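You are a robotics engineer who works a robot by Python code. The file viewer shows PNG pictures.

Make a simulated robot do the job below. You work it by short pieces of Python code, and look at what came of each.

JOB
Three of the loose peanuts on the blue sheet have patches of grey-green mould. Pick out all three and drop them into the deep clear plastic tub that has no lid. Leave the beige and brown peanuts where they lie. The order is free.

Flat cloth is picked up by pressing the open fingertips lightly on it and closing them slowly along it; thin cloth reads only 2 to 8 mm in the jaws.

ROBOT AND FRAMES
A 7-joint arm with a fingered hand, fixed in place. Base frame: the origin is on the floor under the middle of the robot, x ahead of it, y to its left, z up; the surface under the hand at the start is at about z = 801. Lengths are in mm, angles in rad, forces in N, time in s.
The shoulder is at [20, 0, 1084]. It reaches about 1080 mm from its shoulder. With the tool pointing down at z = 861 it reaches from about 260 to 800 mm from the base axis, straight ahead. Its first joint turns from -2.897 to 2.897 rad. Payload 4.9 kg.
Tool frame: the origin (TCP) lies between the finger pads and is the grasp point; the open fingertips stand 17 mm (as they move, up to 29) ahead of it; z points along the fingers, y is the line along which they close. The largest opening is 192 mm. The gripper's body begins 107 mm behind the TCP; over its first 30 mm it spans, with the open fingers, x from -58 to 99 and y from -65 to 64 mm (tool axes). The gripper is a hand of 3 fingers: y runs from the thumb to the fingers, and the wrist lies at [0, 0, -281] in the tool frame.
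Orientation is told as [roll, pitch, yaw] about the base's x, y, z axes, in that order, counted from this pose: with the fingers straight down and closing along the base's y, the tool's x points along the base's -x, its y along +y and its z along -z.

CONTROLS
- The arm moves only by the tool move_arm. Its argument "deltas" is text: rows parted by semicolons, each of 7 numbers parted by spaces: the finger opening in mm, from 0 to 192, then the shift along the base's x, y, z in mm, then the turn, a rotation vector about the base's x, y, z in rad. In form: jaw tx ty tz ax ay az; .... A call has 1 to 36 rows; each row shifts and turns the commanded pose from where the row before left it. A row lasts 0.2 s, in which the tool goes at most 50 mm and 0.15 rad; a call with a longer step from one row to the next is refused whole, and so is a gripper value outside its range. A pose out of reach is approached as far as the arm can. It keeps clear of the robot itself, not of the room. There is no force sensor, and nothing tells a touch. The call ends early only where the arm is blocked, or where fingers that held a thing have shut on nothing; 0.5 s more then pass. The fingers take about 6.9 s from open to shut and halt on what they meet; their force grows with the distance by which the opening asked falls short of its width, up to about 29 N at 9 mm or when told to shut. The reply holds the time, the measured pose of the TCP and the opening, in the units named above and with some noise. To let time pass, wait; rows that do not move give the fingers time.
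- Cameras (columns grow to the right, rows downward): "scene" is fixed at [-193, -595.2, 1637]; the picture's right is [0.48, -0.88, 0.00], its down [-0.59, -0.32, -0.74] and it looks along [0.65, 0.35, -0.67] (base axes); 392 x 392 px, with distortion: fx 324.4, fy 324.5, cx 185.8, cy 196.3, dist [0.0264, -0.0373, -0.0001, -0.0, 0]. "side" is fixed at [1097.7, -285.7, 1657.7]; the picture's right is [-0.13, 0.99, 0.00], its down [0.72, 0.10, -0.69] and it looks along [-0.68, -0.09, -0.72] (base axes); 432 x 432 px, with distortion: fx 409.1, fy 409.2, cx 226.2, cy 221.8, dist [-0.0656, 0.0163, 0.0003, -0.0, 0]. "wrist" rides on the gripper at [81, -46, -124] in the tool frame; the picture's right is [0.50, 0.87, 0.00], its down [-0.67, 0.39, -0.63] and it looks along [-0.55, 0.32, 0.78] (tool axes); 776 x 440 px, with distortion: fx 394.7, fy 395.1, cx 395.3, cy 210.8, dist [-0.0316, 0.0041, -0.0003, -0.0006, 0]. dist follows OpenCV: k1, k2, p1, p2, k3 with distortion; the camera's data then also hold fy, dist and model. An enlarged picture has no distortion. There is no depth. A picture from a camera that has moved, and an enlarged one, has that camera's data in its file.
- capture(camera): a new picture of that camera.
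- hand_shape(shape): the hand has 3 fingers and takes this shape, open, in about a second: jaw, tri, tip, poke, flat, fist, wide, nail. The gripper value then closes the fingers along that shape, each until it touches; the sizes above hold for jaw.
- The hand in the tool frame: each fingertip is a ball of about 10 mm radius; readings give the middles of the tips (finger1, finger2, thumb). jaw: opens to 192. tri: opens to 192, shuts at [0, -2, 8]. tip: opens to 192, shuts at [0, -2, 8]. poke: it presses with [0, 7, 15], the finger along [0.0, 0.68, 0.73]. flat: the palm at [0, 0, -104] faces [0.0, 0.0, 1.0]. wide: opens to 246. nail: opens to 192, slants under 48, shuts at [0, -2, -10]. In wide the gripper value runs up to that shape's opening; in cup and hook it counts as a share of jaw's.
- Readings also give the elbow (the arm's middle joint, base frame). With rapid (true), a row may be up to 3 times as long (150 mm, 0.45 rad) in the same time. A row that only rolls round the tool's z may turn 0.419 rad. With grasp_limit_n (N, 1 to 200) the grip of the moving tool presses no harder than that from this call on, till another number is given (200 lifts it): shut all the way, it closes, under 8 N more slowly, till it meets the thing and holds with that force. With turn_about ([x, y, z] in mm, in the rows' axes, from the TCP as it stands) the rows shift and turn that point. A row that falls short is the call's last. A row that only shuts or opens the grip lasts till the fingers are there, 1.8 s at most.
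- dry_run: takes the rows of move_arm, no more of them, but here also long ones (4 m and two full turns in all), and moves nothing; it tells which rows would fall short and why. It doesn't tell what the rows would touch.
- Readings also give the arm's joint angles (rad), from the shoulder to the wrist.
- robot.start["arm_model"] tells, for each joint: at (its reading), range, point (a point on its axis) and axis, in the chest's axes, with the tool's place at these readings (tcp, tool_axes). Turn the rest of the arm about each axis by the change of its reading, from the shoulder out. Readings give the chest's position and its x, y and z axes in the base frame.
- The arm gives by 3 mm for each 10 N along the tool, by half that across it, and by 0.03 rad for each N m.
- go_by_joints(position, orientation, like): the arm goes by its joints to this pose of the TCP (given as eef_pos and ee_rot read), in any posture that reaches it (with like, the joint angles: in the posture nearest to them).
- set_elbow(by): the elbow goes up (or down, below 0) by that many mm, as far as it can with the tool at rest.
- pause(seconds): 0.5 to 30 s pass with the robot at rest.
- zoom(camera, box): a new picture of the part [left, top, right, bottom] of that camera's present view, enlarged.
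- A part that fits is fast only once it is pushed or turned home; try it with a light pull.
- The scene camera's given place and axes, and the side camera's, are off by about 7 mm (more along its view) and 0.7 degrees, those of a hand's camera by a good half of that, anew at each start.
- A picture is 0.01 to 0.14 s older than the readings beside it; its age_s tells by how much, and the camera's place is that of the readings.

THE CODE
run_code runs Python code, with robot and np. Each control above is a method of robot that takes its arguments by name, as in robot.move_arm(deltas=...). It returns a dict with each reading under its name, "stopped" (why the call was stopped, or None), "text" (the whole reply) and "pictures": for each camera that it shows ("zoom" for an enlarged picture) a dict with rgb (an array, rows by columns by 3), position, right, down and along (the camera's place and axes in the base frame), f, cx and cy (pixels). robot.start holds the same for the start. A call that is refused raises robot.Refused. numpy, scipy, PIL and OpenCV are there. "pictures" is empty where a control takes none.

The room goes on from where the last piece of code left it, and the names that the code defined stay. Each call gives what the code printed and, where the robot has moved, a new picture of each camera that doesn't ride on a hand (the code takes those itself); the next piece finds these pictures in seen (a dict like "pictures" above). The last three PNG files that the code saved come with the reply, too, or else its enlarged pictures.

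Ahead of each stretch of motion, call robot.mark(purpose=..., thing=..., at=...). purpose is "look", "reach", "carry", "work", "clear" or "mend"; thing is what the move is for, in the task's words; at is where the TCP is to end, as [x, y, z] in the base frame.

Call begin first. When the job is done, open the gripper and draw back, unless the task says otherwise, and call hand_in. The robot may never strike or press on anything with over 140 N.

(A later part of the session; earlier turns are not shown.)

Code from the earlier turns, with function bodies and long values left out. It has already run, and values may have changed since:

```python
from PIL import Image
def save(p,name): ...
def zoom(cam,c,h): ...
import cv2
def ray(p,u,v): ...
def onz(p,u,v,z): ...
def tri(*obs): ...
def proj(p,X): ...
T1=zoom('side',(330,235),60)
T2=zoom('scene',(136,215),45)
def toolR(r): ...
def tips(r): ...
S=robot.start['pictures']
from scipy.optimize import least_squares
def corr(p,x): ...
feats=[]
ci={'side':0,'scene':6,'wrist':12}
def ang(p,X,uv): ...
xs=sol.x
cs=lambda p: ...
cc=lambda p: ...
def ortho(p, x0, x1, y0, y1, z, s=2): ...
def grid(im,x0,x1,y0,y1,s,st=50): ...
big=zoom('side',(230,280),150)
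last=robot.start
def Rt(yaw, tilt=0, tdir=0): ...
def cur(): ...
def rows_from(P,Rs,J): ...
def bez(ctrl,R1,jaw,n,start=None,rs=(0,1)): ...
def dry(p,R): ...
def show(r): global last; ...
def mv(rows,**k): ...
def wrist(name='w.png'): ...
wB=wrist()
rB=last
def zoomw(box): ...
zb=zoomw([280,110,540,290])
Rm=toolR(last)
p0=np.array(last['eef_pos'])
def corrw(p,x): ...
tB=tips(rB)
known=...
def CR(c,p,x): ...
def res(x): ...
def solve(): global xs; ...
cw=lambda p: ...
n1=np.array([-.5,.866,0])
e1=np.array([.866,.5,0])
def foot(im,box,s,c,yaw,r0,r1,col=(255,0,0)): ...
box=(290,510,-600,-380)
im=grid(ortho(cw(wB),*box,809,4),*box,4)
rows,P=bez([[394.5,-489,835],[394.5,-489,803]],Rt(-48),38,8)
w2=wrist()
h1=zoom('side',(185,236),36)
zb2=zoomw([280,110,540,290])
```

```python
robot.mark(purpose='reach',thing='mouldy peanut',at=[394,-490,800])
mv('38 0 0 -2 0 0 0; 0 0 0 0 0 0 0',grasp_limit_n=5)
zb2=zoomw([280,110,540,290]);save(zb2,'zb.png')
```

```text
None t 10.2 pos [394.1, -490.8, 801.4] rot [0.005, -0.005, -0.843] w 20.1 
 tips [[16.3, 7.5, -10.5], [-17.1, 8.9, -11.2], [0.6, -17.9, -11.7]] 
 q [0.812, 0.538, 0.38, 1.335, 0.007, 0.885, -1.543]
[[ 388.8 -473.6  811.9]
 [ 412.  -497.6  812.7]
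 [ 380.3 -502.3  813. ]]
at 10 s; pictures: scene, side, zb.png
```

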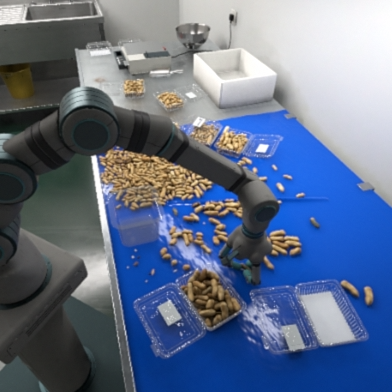

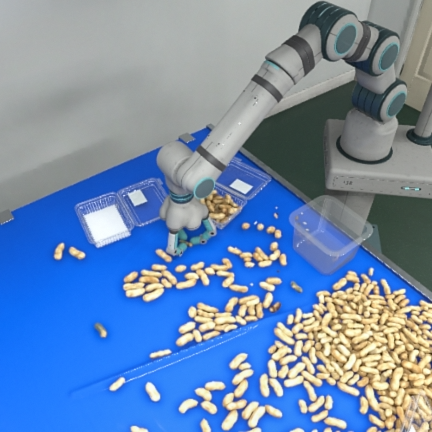

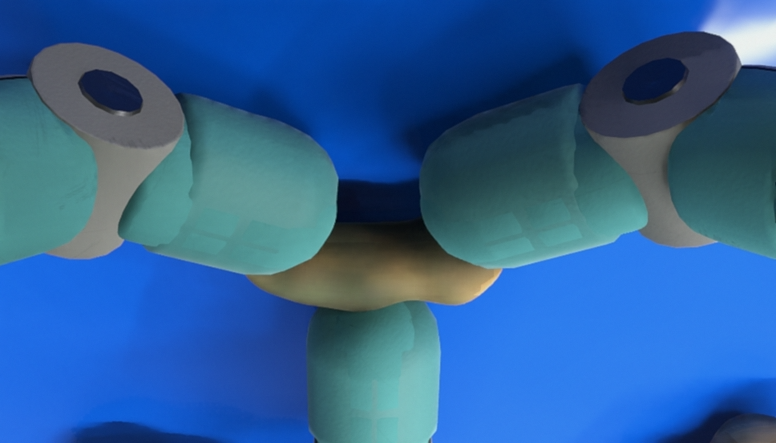

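```python
robot.mark(purpose='carry',thing='mouldy peanut',at=[372,-121,915])
mv('0 0 0 5 0 0 0; 0 0 0 8 0 0 0; 0 0 0 8 0 0 0; 0 0 0 8 0 0 0; 0 0 0 8 0 0 0')
zb2=zoomw([280,110,540,290]);save(zb2,'zb.png')
```

```text
None t 11.7 pos [393.7, -490.9, 838.3] rot [0.005, -0.005, -0.843] w 19.7 
 tips [[17.1, 7.1, -12.3], [-17.1, 8.9, -11.2], [0.6, -17.9, -11.7]] 
 q [0.81, 0.49, 0.358, 1.346, 0.007, 0.942, -1.541]
[[ 387.5 -473.4  850.5]
 [ 411.6 -497.7  849.6]
 [ 379.9 -502.4  849.9]]
at 12 s; pictures: scene, side, zb.png
```

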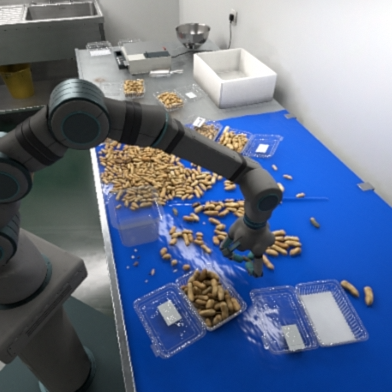

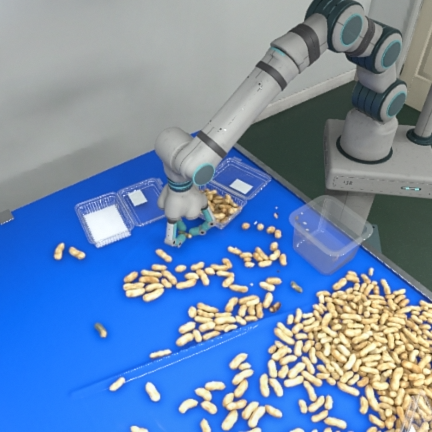

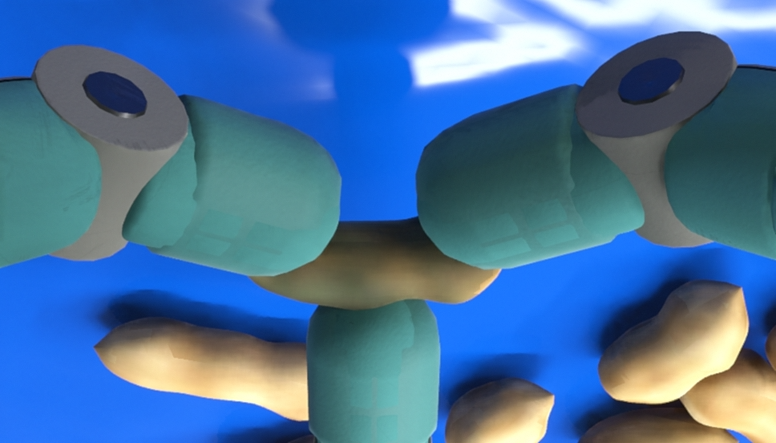

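```python
box=(250,500,-245,5)
Image.fromarray(np.hstack([grid(ortho(cs(T1),*box,917,2.5),*box,2.5),grid(ortho(cc(T2),*box,917,2.5),*box,2.5)])).save('o.png')
rows,P=bez([[394,-485,990],[374,-150,1020],[372,-120,922]],Rt(-48),0,18)
print(P)
mv(rows)
w3=wrist()
```

```text
[[ 393.7 -490.9  838.3]
 [ 393.7 -490.7  842.4]
 [ 393.7 -489.1  853.8]
 [ 393.4 -484.   871.2]
 [ 392.8 -472.8  892.1]
 [ 391.8 -454.2  913.5]
 [ 390.4 -428.8  933.1]
 [ 388.6 -398.   949.6]
 [ 386.6 -363.5  962.4]
 [ 384.4 -326.9  971.6]
 [ 382.2 -289.5  977. ]
 [ 380.  -252.7  978.6]
 [ 378.  -217.9  976.5]
 [ 376.1 -186.3  970.7]
 [ 374.4 -159.5  961.3]
 [ 373.2 -139.3  949. ]
 [ 372.4 -126.9  936. ]
 [ 372.1 -121.4  925.8]
 [ 372.  -120.   922. ]]
stopped in row 8: the held thing left the tool; the commanded pose is now the measured one t 13.7 pos [391.1, -387.8, 953.1] rot [-0.005, -0.004, -0.844] w 0.3 
 tips [[9.0, 4.1, -9.2], [-9.4, 4.3, -9.2], [0.6, -8.5, -8.8]] 
 q [0.679, 0.136, 0.344, 1.602, -0.007, 1.058, -1.401]
[[ 388.2 -378.3  962.2]
 [ 400.6 -391.9  962.3]
 [ 384.4 -392.9  961.9]]
at 14 s; pictures: scene, side, o.png, w.png
```

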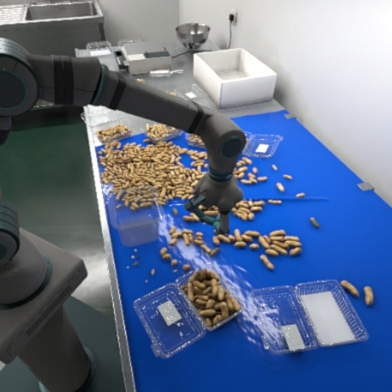

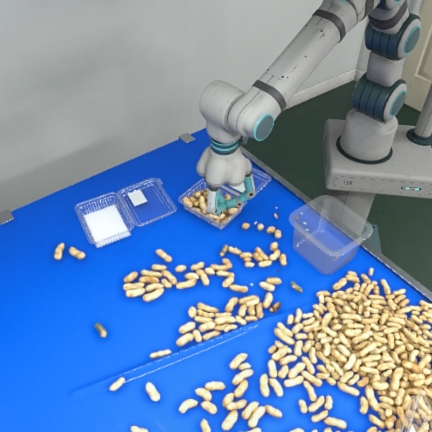

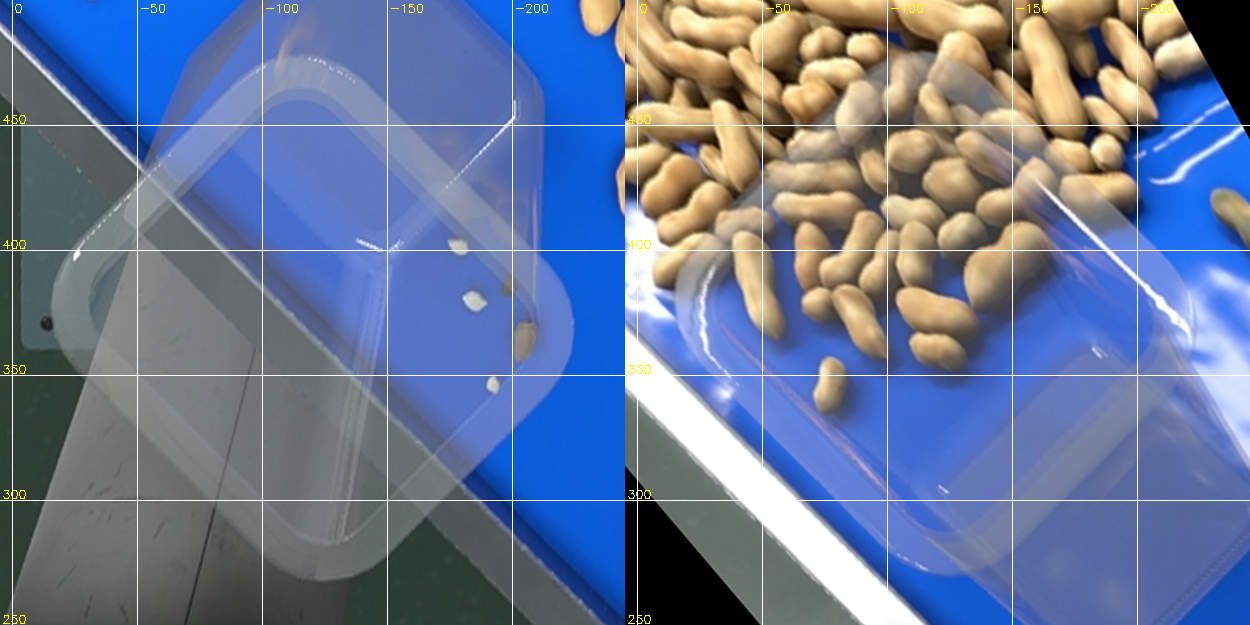

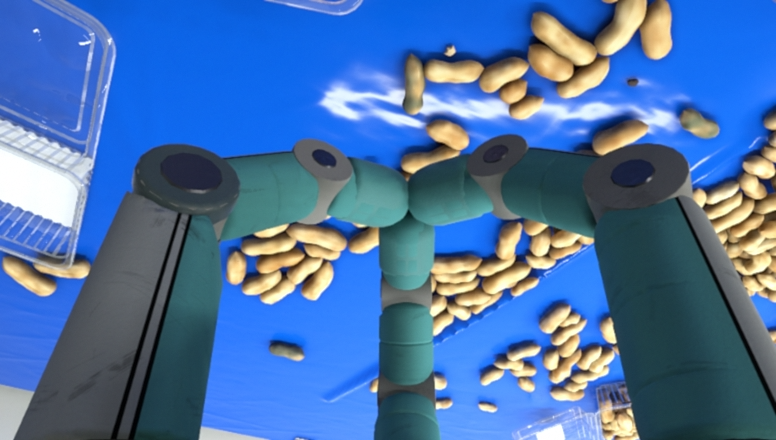

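```python
r3=last
zb3=zoomw([330,20,560,150]);save(zb3,'zb.png')
for uv in [(413,53),(413,114),(426,70),(484,70)]: print(onz(cw(w3),*uv,809))
c=onz(cw(w3),413,83,809)
s3=zoom('side',np.round(proj(cs(S['side']),c)).tolist(),36);c3=zoom('scene',np.round(proj(cc(S['scene']),c)).tolist(),33)
Image.fromarray(np.hstack([cv2.resize(s3['rgb'],(700,700),interpolation=cv2.INTER_CUBIC),cv2.resize(c3['rgb'],(700,700),interpolation=cv2.INTER_CUBIC)])).save('h1.png')
box=(290,510,-500,-280)
Image.fromarray(grid(ortho(cw(w3),*box,809,4),*box,4)).save('o.png')
```

```text
[ 385.2 -378.7  809. ]
[ 426.8 -391.3  809. ]
[ 398.8 -373.6  809. ]
[ 410.9 -336.3  809. ]
at 14 s; pictures: zb.png, h1.png, o.png
```

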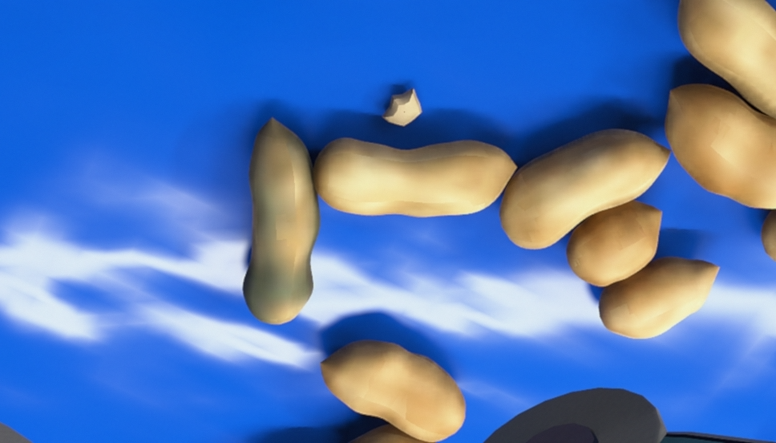

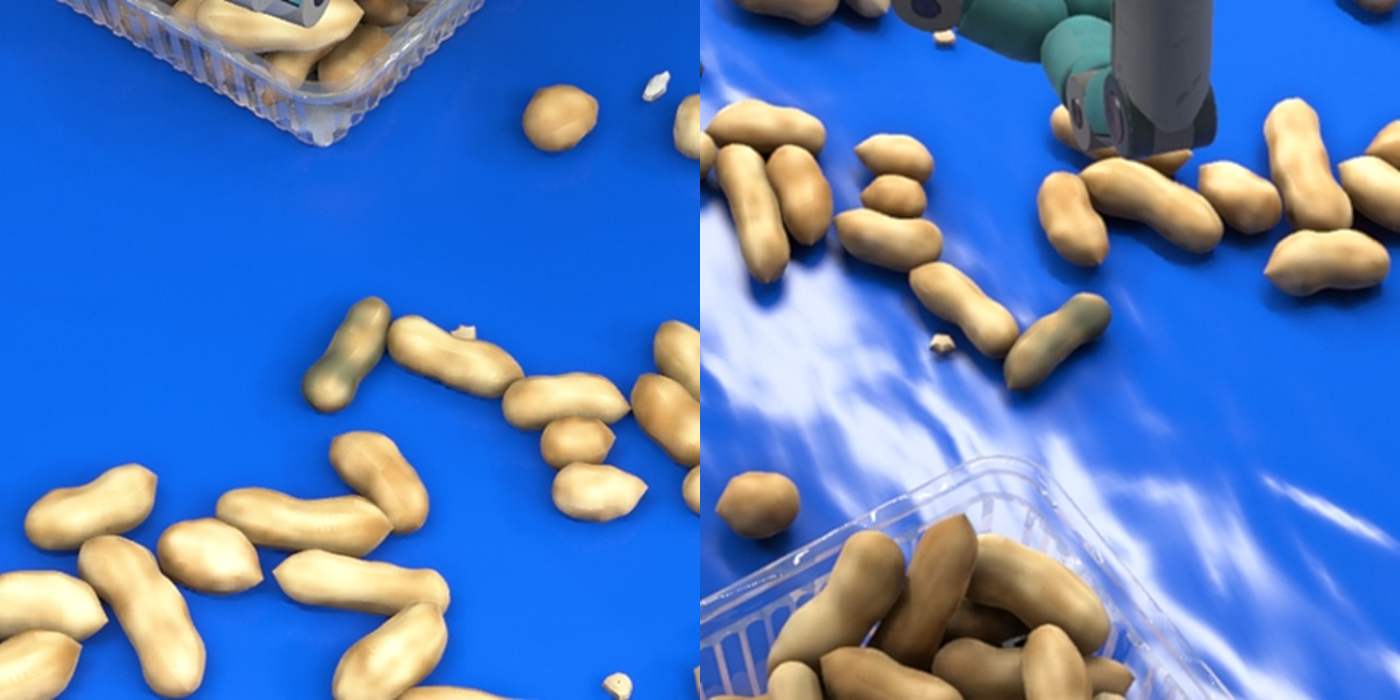

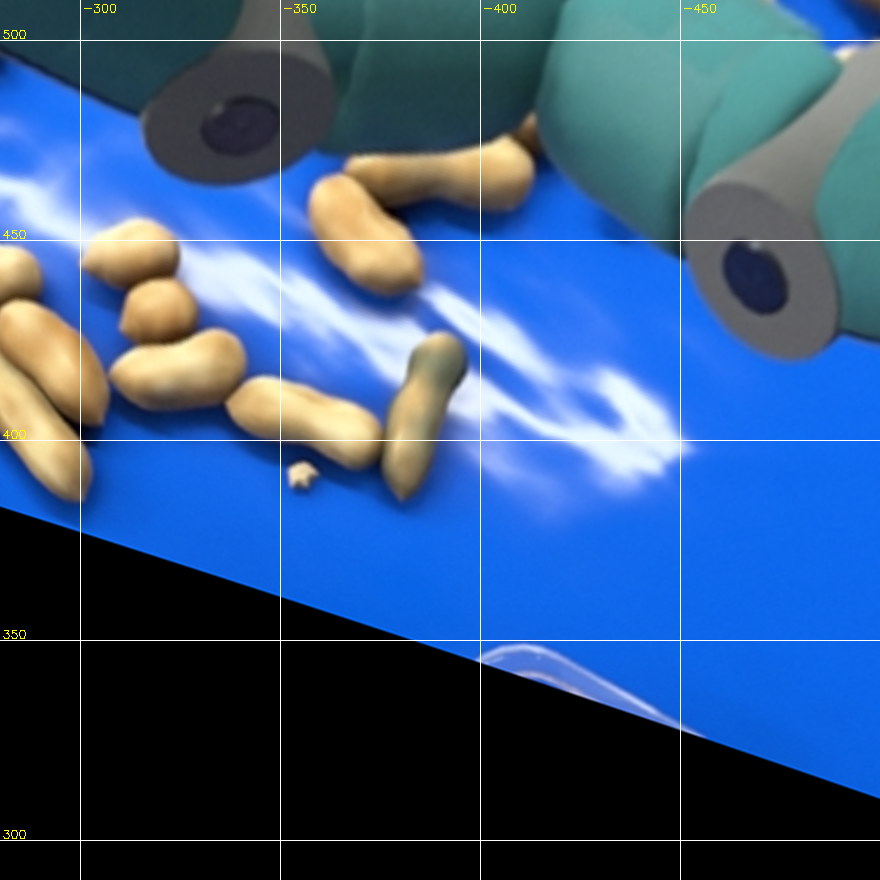

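```python
robot.mark(purpose='mend',thing='mouldy peanut',at=[410,-393.5,818])
show(robot.hand_shape(shape='tip'))
rows,P=bez([[410,-393.5,920],[410,-393.5,862]],Rt(-88),40,26)
mv(rows,grasp_limit_n=10)
r4=last;w4=wrist()
box=(330,490,-470,-310)
def tipfoot(im,box,s,T,col=(255,0,0)):
    for t in T: cv2.circle(im,(int((box[3]-t[1])*s),int((box[1]-t[0])*s)),int(10*s),col,1)
    return im
zb4=zoomw([250,70,570,290])
Image.fromarray(np.hstack([tipfoot(grid(ortho(p,*box,808,4),*box,4),box,4,tips(last)) for p in [cw(zb4),cw(zb3)]])).save('o.png')
h1=zoom('side',(228,232),40);h2=zoom('scene',(215,232),36)
def two(a,b,n='h1.png'): Image.fromarray(np.hstack([cv2.resize(x['rgb'],(700,700),interpolation=cv2.INTER_CUBIC) for x in (a,b)])).save(n)
two(h1,h2)
```

```text
None t 14.6 pos [391.1, -387.8, 952.8] rot [-0.003, -0.002, -0.844] w 181.5 
 tips [[86.8, 51.0, 8.8], [-86.5, 48.5, 10.0], [0.7, -102.8, 9.2]] 
 q [0.679, 0.14, 0.342, 1.599, -0.005, 1.059, -1.403]
[[ 371.5 -289.1  943.7]
 [ 484.8 -420.2  942.8]
 [ 313.8 -455.6  943.9]]
None t 20.1 pos [409.1, -392.9, 862.3] rot [0.0, 0.0, -1.535] w 38.3 
 tips [[24.8, 15.0, 8.2], [-25.4, 14.3, 7.8], [-0.7, -30.1, 8.3]] 
 q [0.668, 0.272, 0.408, 1.557, 0.0, 0.904, -0.705]
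[[ 423.2 -367.6  854.1]
 [ 424.3 -417.8  854.5]
 [ 379.  -394.7  854. ]]
at 20 s; pictures: scene, side, w.png, o.png, h1.png
```

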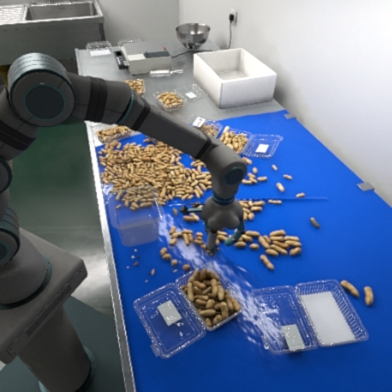

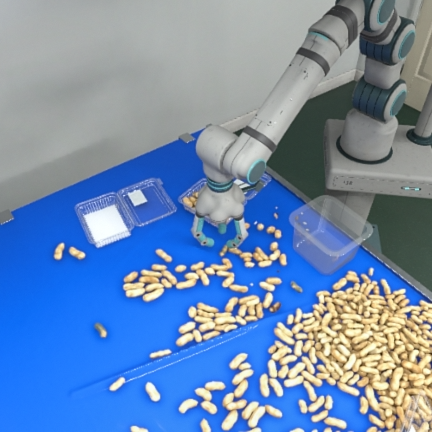

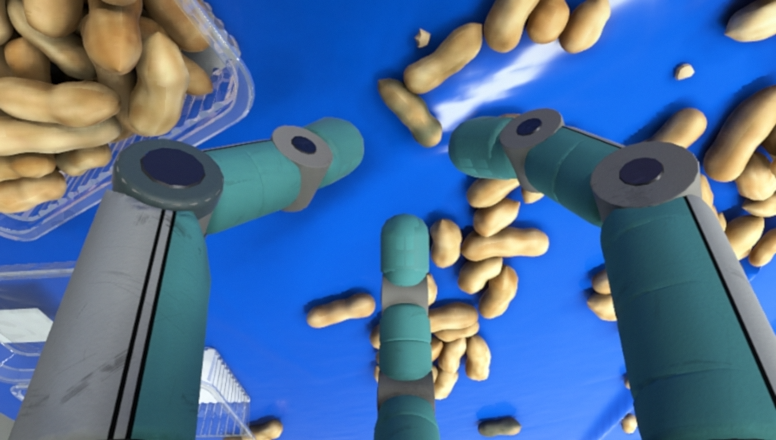

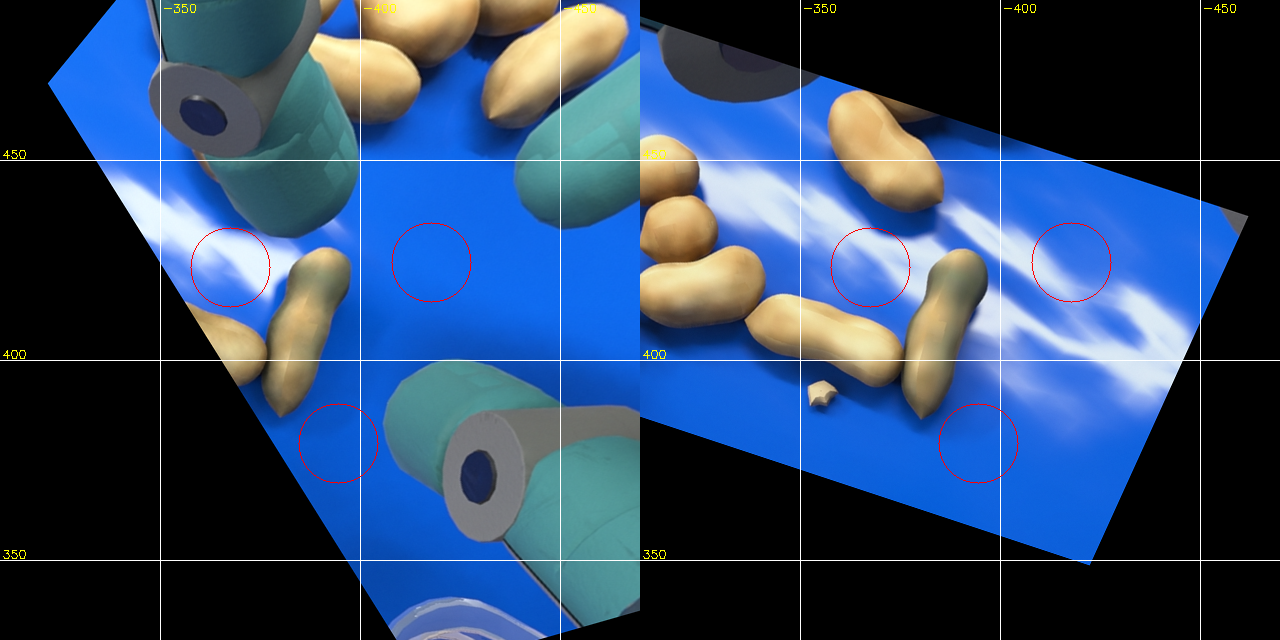

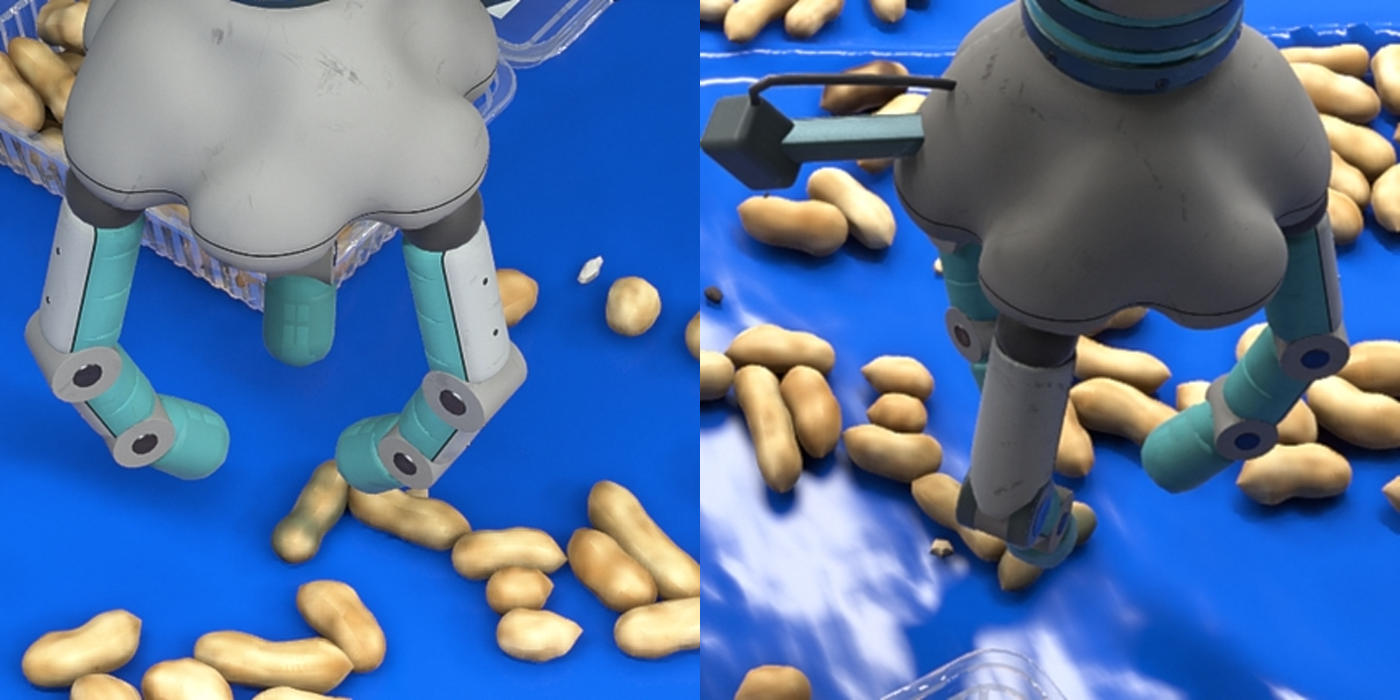

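```python
print(tri((cw(w4),378,80),(cw(zb3),273,118)),tri((cw(w4),423,38),(cw(zb3),403,107)))
robot.mark(purpose='mend',thing='mouldy peanut',at=[409.5,-393.5,817.5])
rows,P=bez([[409.5,-393.5,817.5]],Rt(-88),40,7)
mv(rows)
w5=wrist()
zb5=zoomw([280,90,540,270]);save(zb5,'zb.png')
h1=zoom('side',(228,245),28);h2=zoom('scene',(215,247),26);two(h1,h2)
```

```text
(array([ 385.7, -380. ,  808.2]), [np.float64(0.16947907853214975), np.float64(0.16947907853205446)]) (array([ 393.8, -355. ,  801.9]), [np.float64(0.2793616574242808), np.float64(0.2793616574242692)])
None t 21.7 pos [410.6, -393.3, 820.6] rot [0.0, 0.0, -1.535] w 38.5 
 tips [[26.7, 14.1, 7.5], [-25.0, 14.1, 8.7], [-0.7, -30.1, 8.3]] 
 q [0.667, 0.328, 0.442, 1.545, 0.0, 0.827, -0.705]
[[ 423.7 -366.1  813.1]
 [ 425.6 -417.8  811.9]
 [ 380.5 -395.1  812.3]]
at 22 s; pictures: scene, side, w.png, zb.png, h1.png
```

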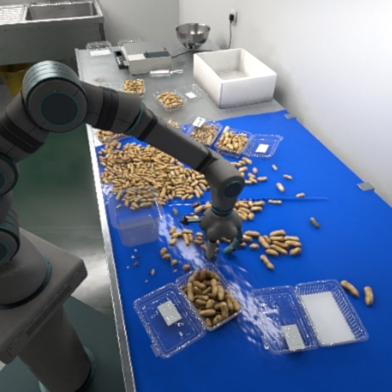

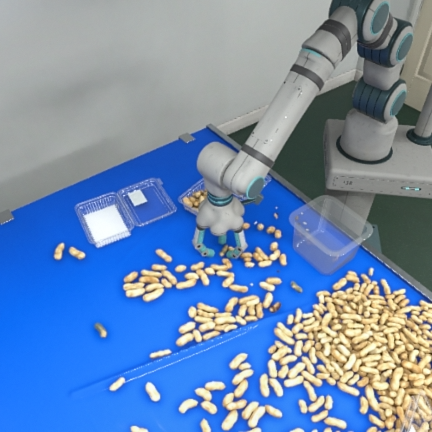

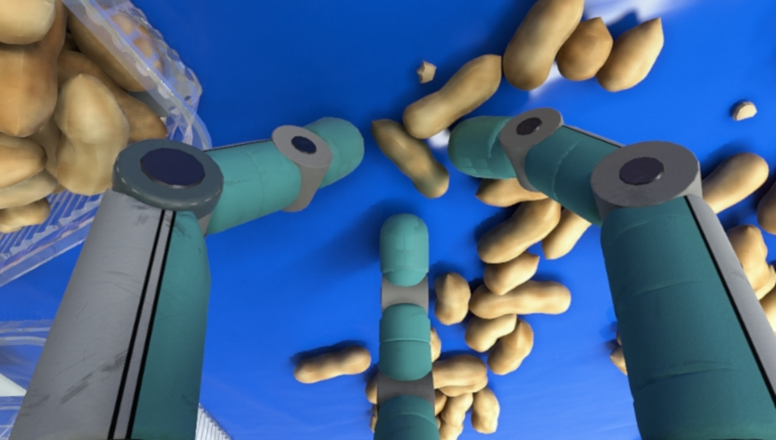

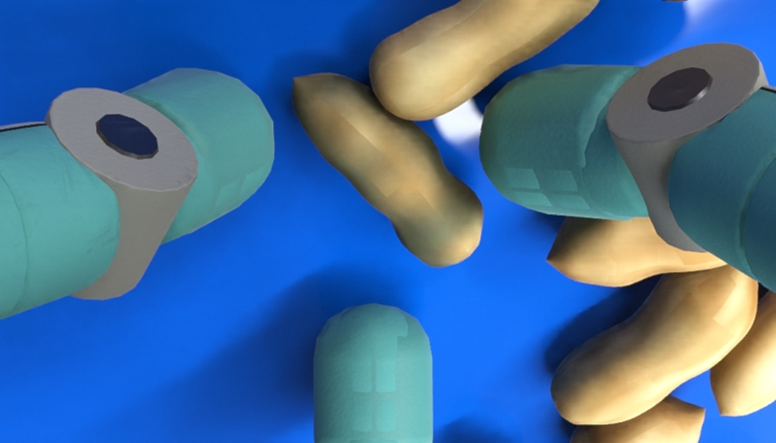

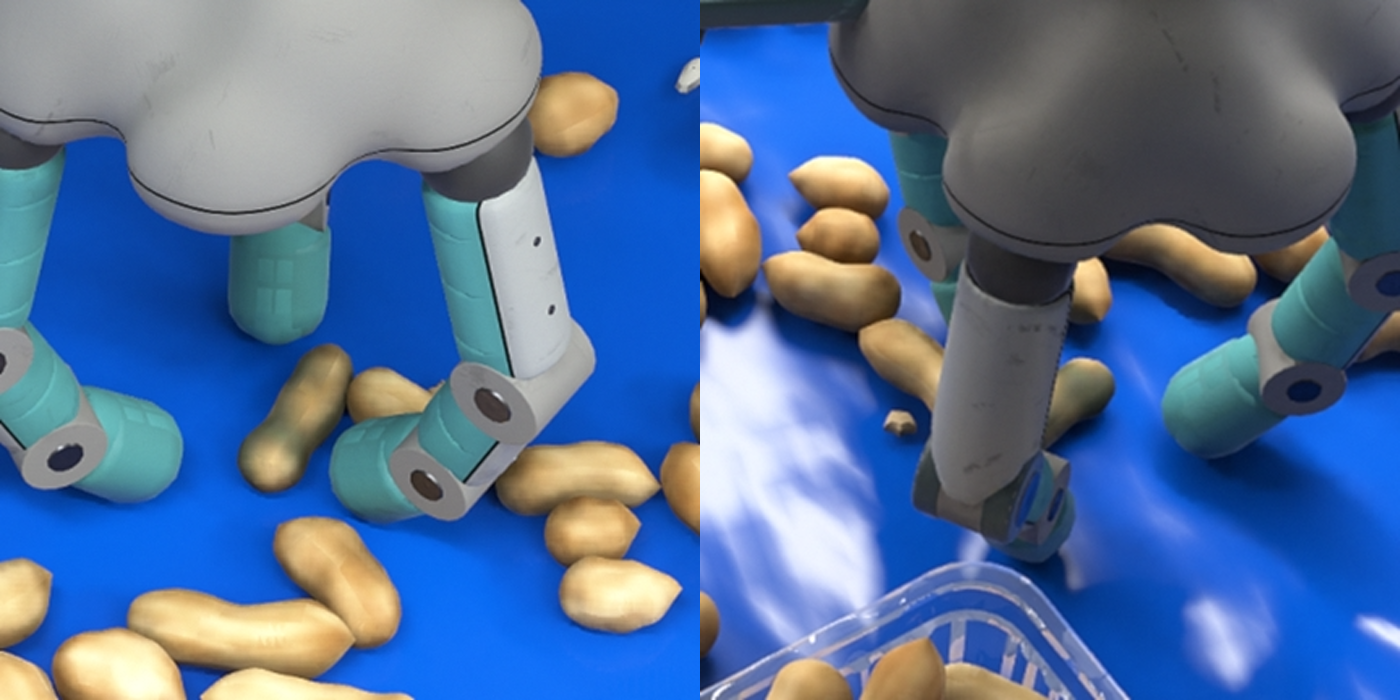

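```python
robot.mark(purpose='mend',thing='mouldy peanut',at=[407.5,-396,820])
mv('17 -2.5 -2.5 2 0 0 0; 17 0 0 0 0 0 0; 17 0 0 0 0 0 0; 17 0 0 0 0 0 0; 17 0 0 0 0 0 0',grasp_limit_n=2)
zb6=zoomw([280,90,540,270]);save(zb6,'zb.png')
h1=zoom('side',(225,250),20);h2=zoom('scene',(217,250),20);two(h1,h2)
```

```text
None t 22.8 pos [406.6, -397.1, 818.8] rot [-0.001, 0.0, -1.535] w 26.3 
 tips [[17.5, 9.4, 6.1], [-16.5, 10.5, 6.1], [-0.3, -21.4, 6.7]] 
 q [0.674, 0.33, 0.442, 1.545, -0.002, 0.827, -0.71]
[[ 415.4 -379.3  812.7]
 [ 417.7 -413.2  812.7]
 [ 385.2 -398.2  812.1]]
at 23 s; pictures: scene, side, zb.png, h1.png
```

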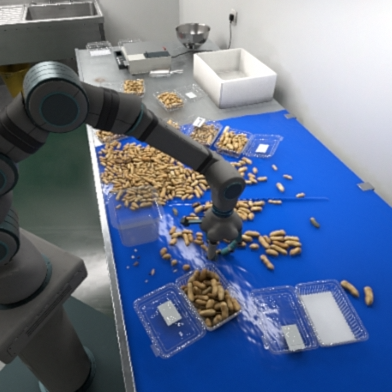

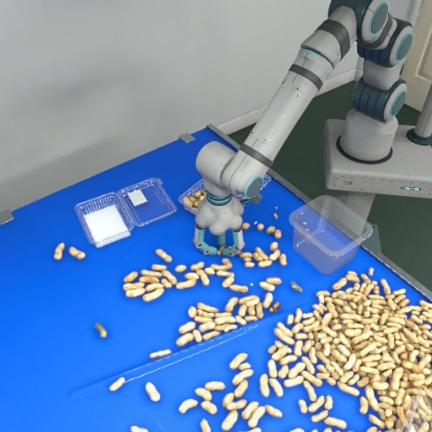

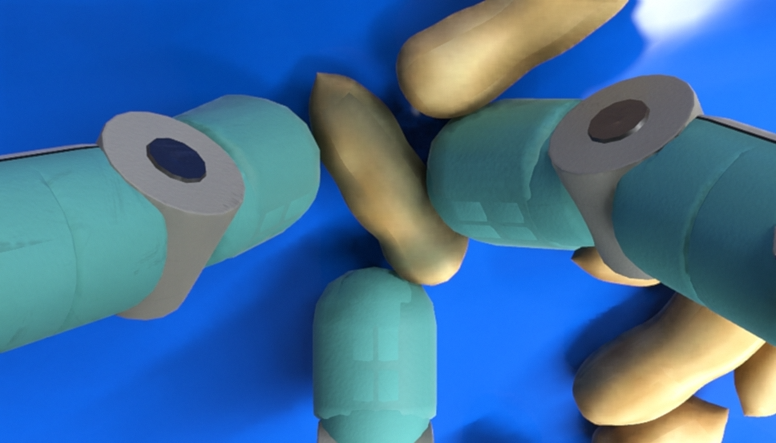

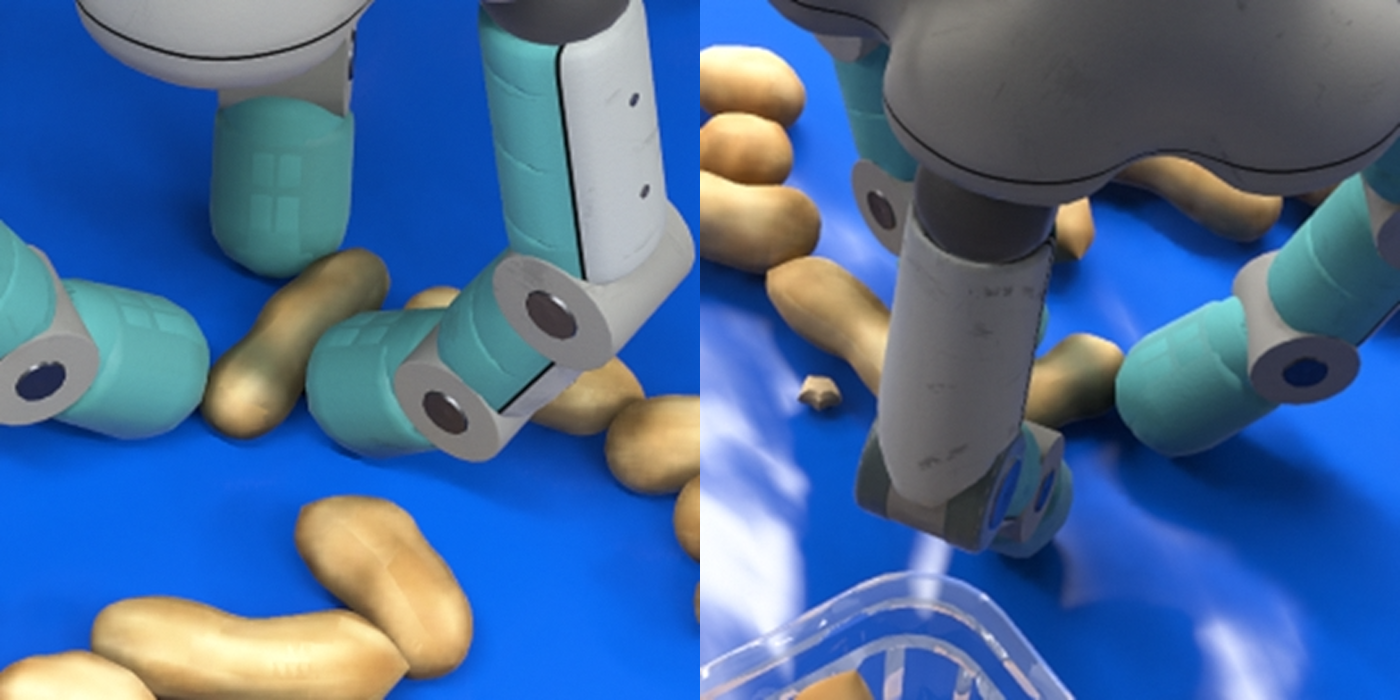

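```python
r=robot.zoom(camera='wrist',box=[280,90,540,270]);print(r['text']);zb7=r['pictures']['zoom'];save(zb7,'zb.png')
```

```text
2.44 times; it has an f, cx and cy of its own
at 23 s; pictures: zb.png
```

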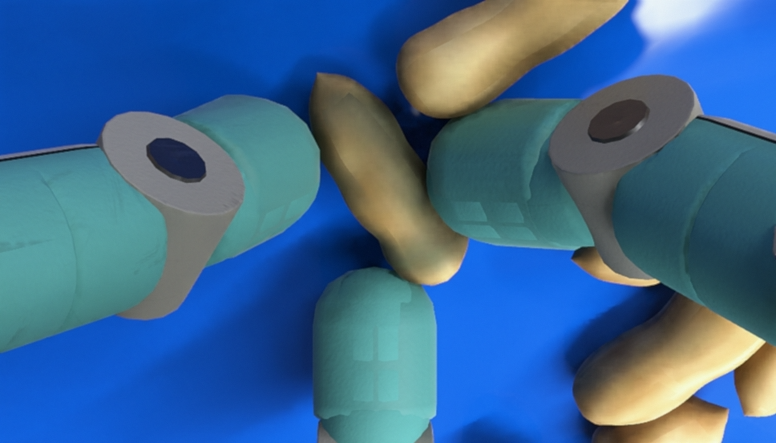

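```python
show(robot.pause(seconds=0.5))
zb7=zoomw([280,90,540,270]);save(zb7,'zb.png')
h1=zoom('side',(225,250),20);h2=zoom('scene',(217,250),20);two(h1,h2)
```

```text
None t 23.3 pos [406.6, -397.1, 818.7] rot [-0.001, 0.0, -1.535] w 26.3 
 tips [[17.5, 9.4, 6.1], [-16.5, 10.5, 6.1], [-0.3, -21.4, 6.7]] 
 q [0.674, 0.33, 0.442, 1.545, -0.002, 0.826, -0.71]
[[ 415.4 -379.3  812.6]
 [ 417.7 -413.2  812.6]
 [ 385.2 -398.2  812. ]]
at 23 s; pictures: scene, side, zb.png, h1.png
```

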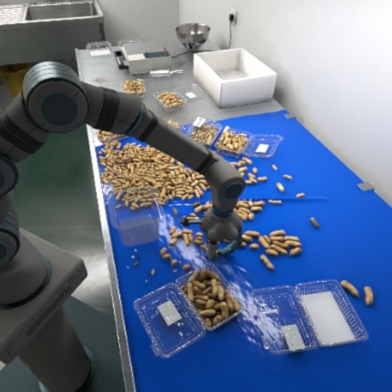

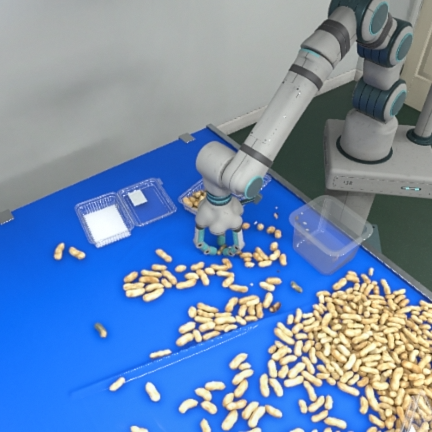

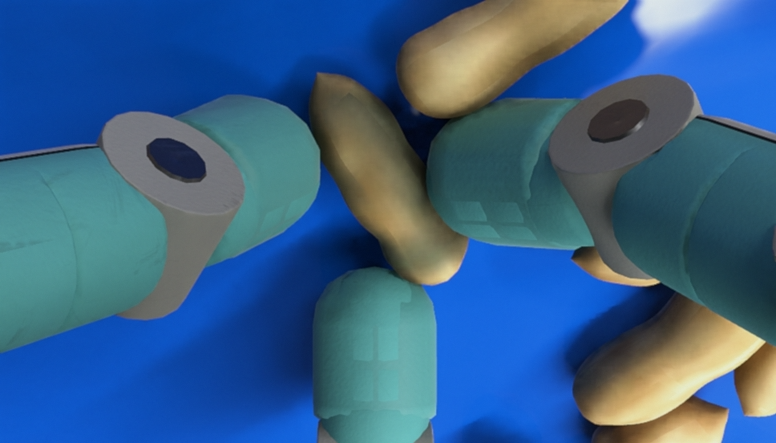

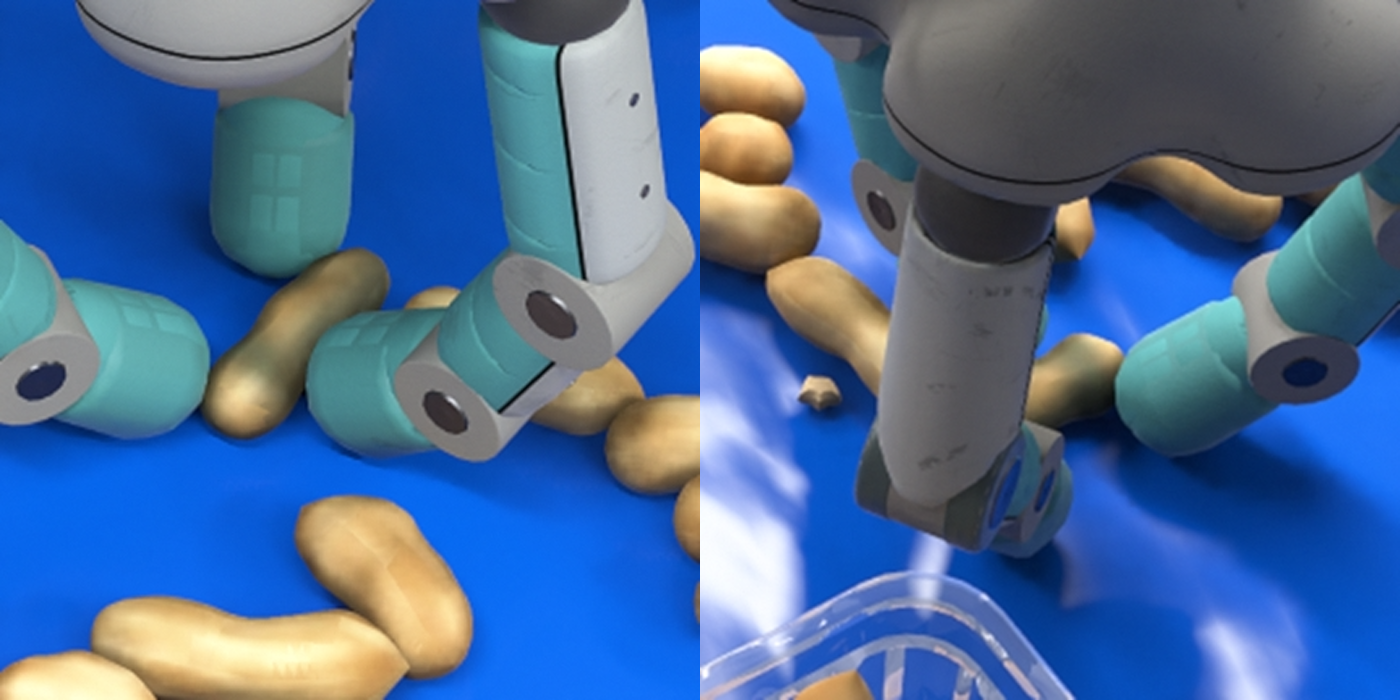

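```python
robot.mark(purpose='carry',thing='mouldy peanut',at=[372,-120,925])
mv('17 0 0 2 0 0 0; 17 0 0 4 0 0 0; 17 0 0 8 0 0 0; 17 0 0 8 0 0 0')
zb8=zoomw([280,90,540,270]);save(zb8,'zb.png')
h1=zoom('side',(225,244),20);h2=zoom('scene',(217,245),20);two(h1,h2)
```

```text
stopped in row 4: the held thing left the tool; the commanded pose is now the measured one t 24.9 pos [405.8, -395.8, 840.7] rot [0.0, 0.0, -1.535] w 18.1 
 tips [[15.1, 9.4, 7.6], [-15.4, 9.7, 6.6], [0.2, -17.6, 6.9]] 
 q [0.674, 0.298, 0.426, 1.552, 0.0, 0.866, -0.71]
[[ 414.7 -380.4  833.1]
 [ 416.  -410.8  834.1]
 [ 388.2 -396.2  833.8]]
at 25 s; pictures: scene, side, zb.png, h1.png
```

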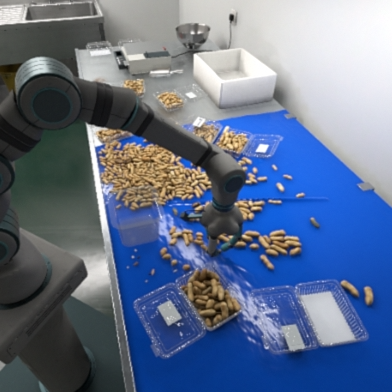

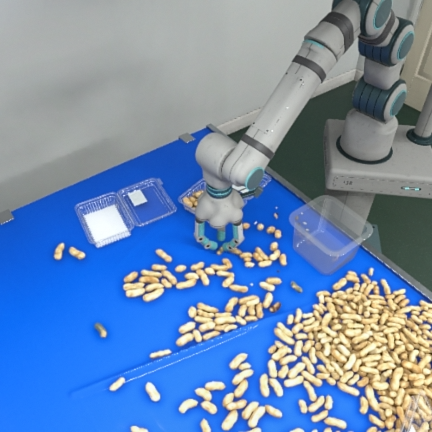

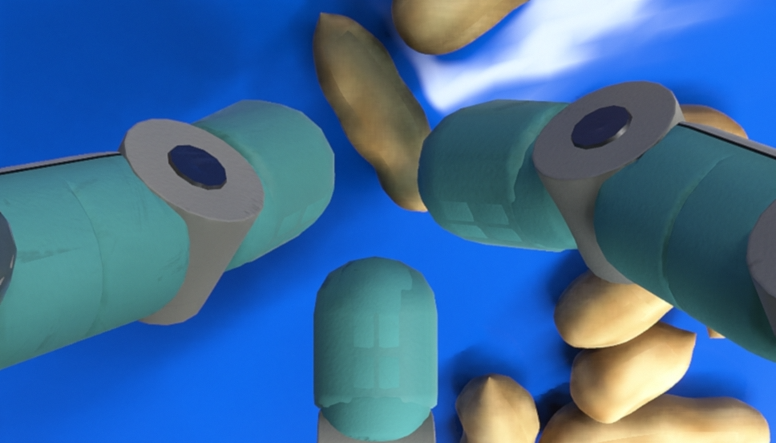

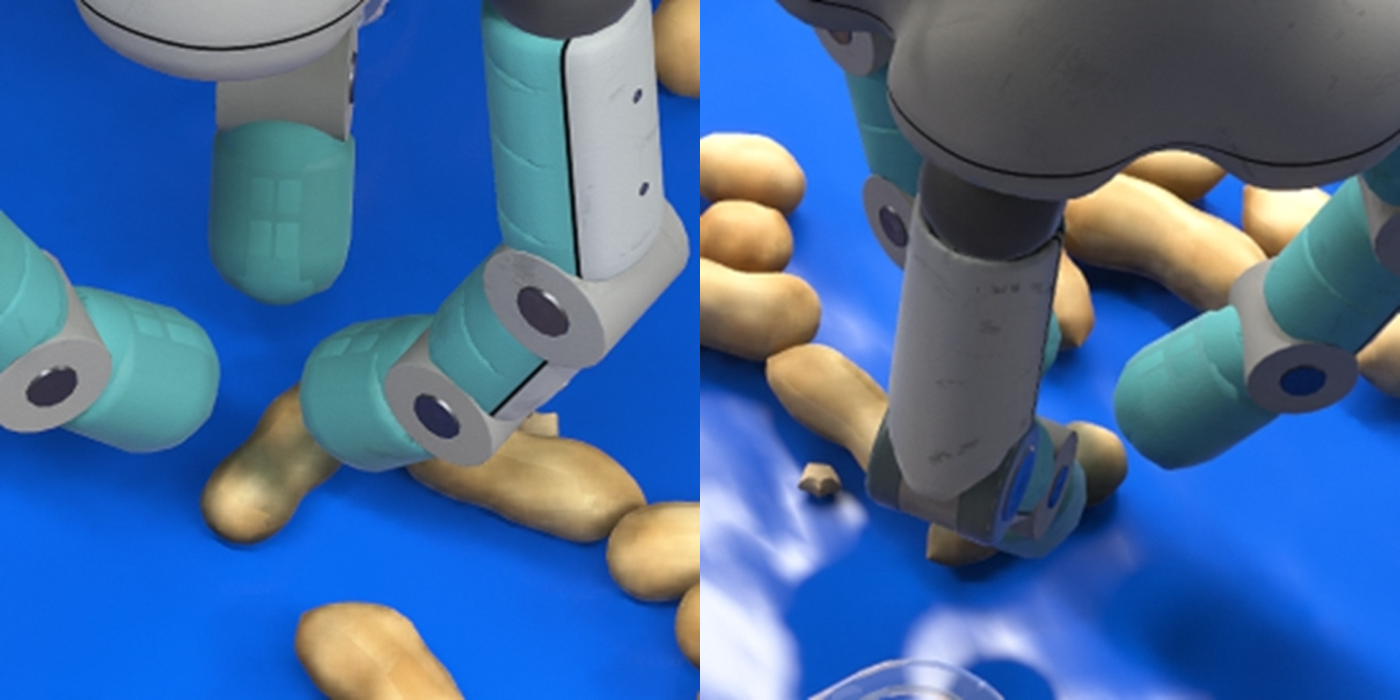

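```python
w6=wrist();zb9=zoomw([270,40,590,260])
print(onz(cw(zb8),320,13,808.3),onz(cs(h1),230*432/700,515*432/700,809.5))
def tipsat(c,yaw,w):
    r=10+w/2
    return [np.array(c[:2])+r*np.array([np.cos(np.radians(a+yaw)),np.sin(np.radians(a+yaw))]) for a in [150,30,-90]]
box=(340,480,-460,-320)
ims=[]
for p in [cw(zb9),cw(zb3)]:
    im=grid(ortho(p,*box,808.3,5),*box,5,st=20)
    tipfoot(im,box,5,tipsat([403,-391],-26,36));ims.append(im)
Image.fromarray(np.hstack(ims)).save('o.png')
```

```text
[ 385.6 -379.5  808.3] [ 419.7 -399.1  809.5]
at 25 s; pictures: w.png, o.png
```

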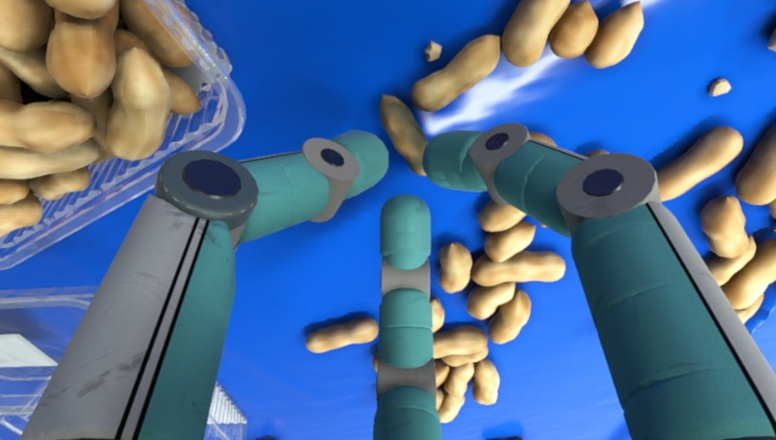

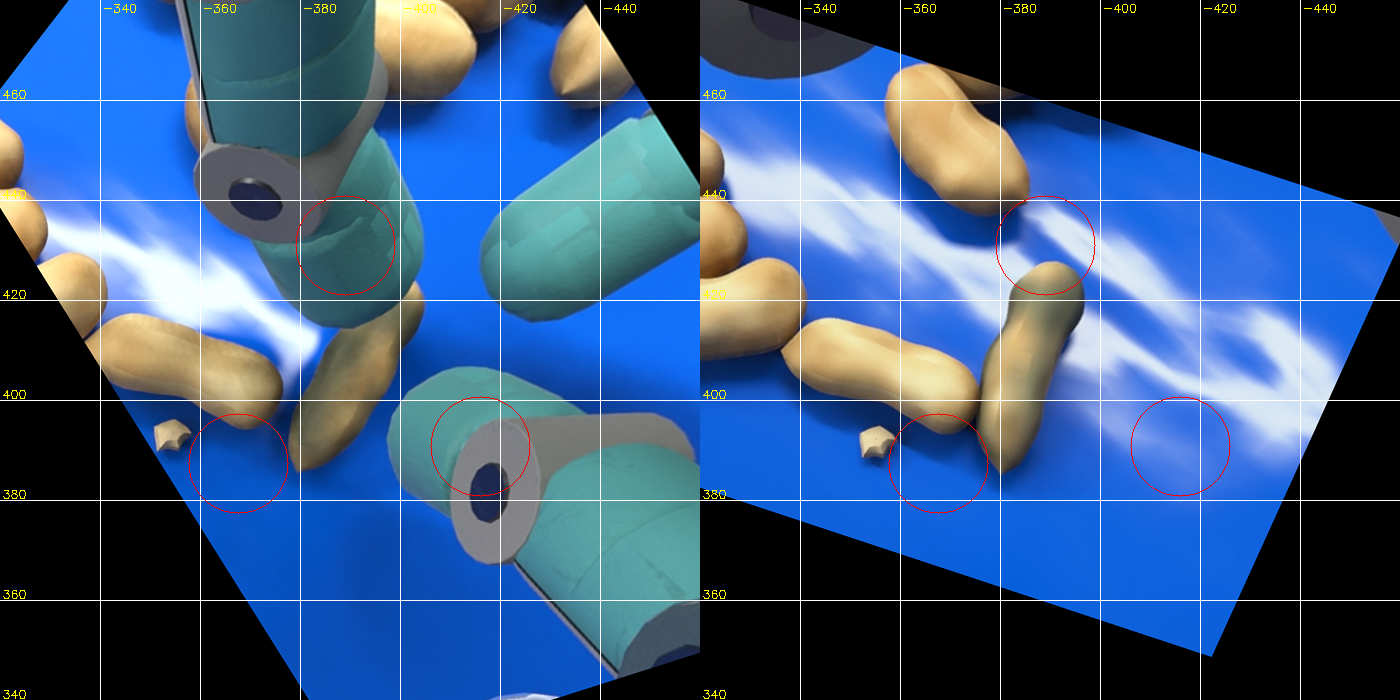

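```python
robot.mark(purpose='mend',thing='mouldy peanut',at=[407.3,-397.5,820])
p,r0=cur();dy=np.radians(-210)-last['ee_rot'][2]
fr=np.array([.1,.18,.19,.19,.19,.15]);rows='; '.join(f'37 0 0 0 0 0 {dy*f:.4f}' for f in fr)
r2,P=bez([[407.3,-397.5,832],[407.3,-397.5,820]],Rt(-210),37,4,start=(p,Rt(-210)))
print(robot.dry_run(deltas=rows+'; '+r2)['text'])
mv(rows+'; '+r2)
w7=wrist();zb5=zoomw([280,90,540,270]);save(zb5,'zb.png')
h1=zoom('side',(225,250),20);h2=zoom('scene',(217,250),20);two(h1,h2)
```

```text
every row is in reach
fingertips at the last pose, as now bent (base frame): [[416.0, -413.0, 814.0], [390.0, -398.0, 814.0], [417.0, -382.0, 814.0]]
None t 27.3 pos [408.2, -397.5, 823.6] rot [0.002, -0.004, 2.62] w 37.5 
 tips [[23.1, 13.3, 6.6], [-23.8, 14.2, 6.6], [0.1, -28.5, 7.4]] 
 q [0.674, 0.328, 0.447, 1.531, -0.003, 0.838, 1.421]
[[ 421.6 -420.5  816.9]
 [ 380.5 -398.   817.1]
 [ 422.5 -372.8  816.1]]
at 27 s; pictures: scene, side, w.png, zb.png, h1.png
```

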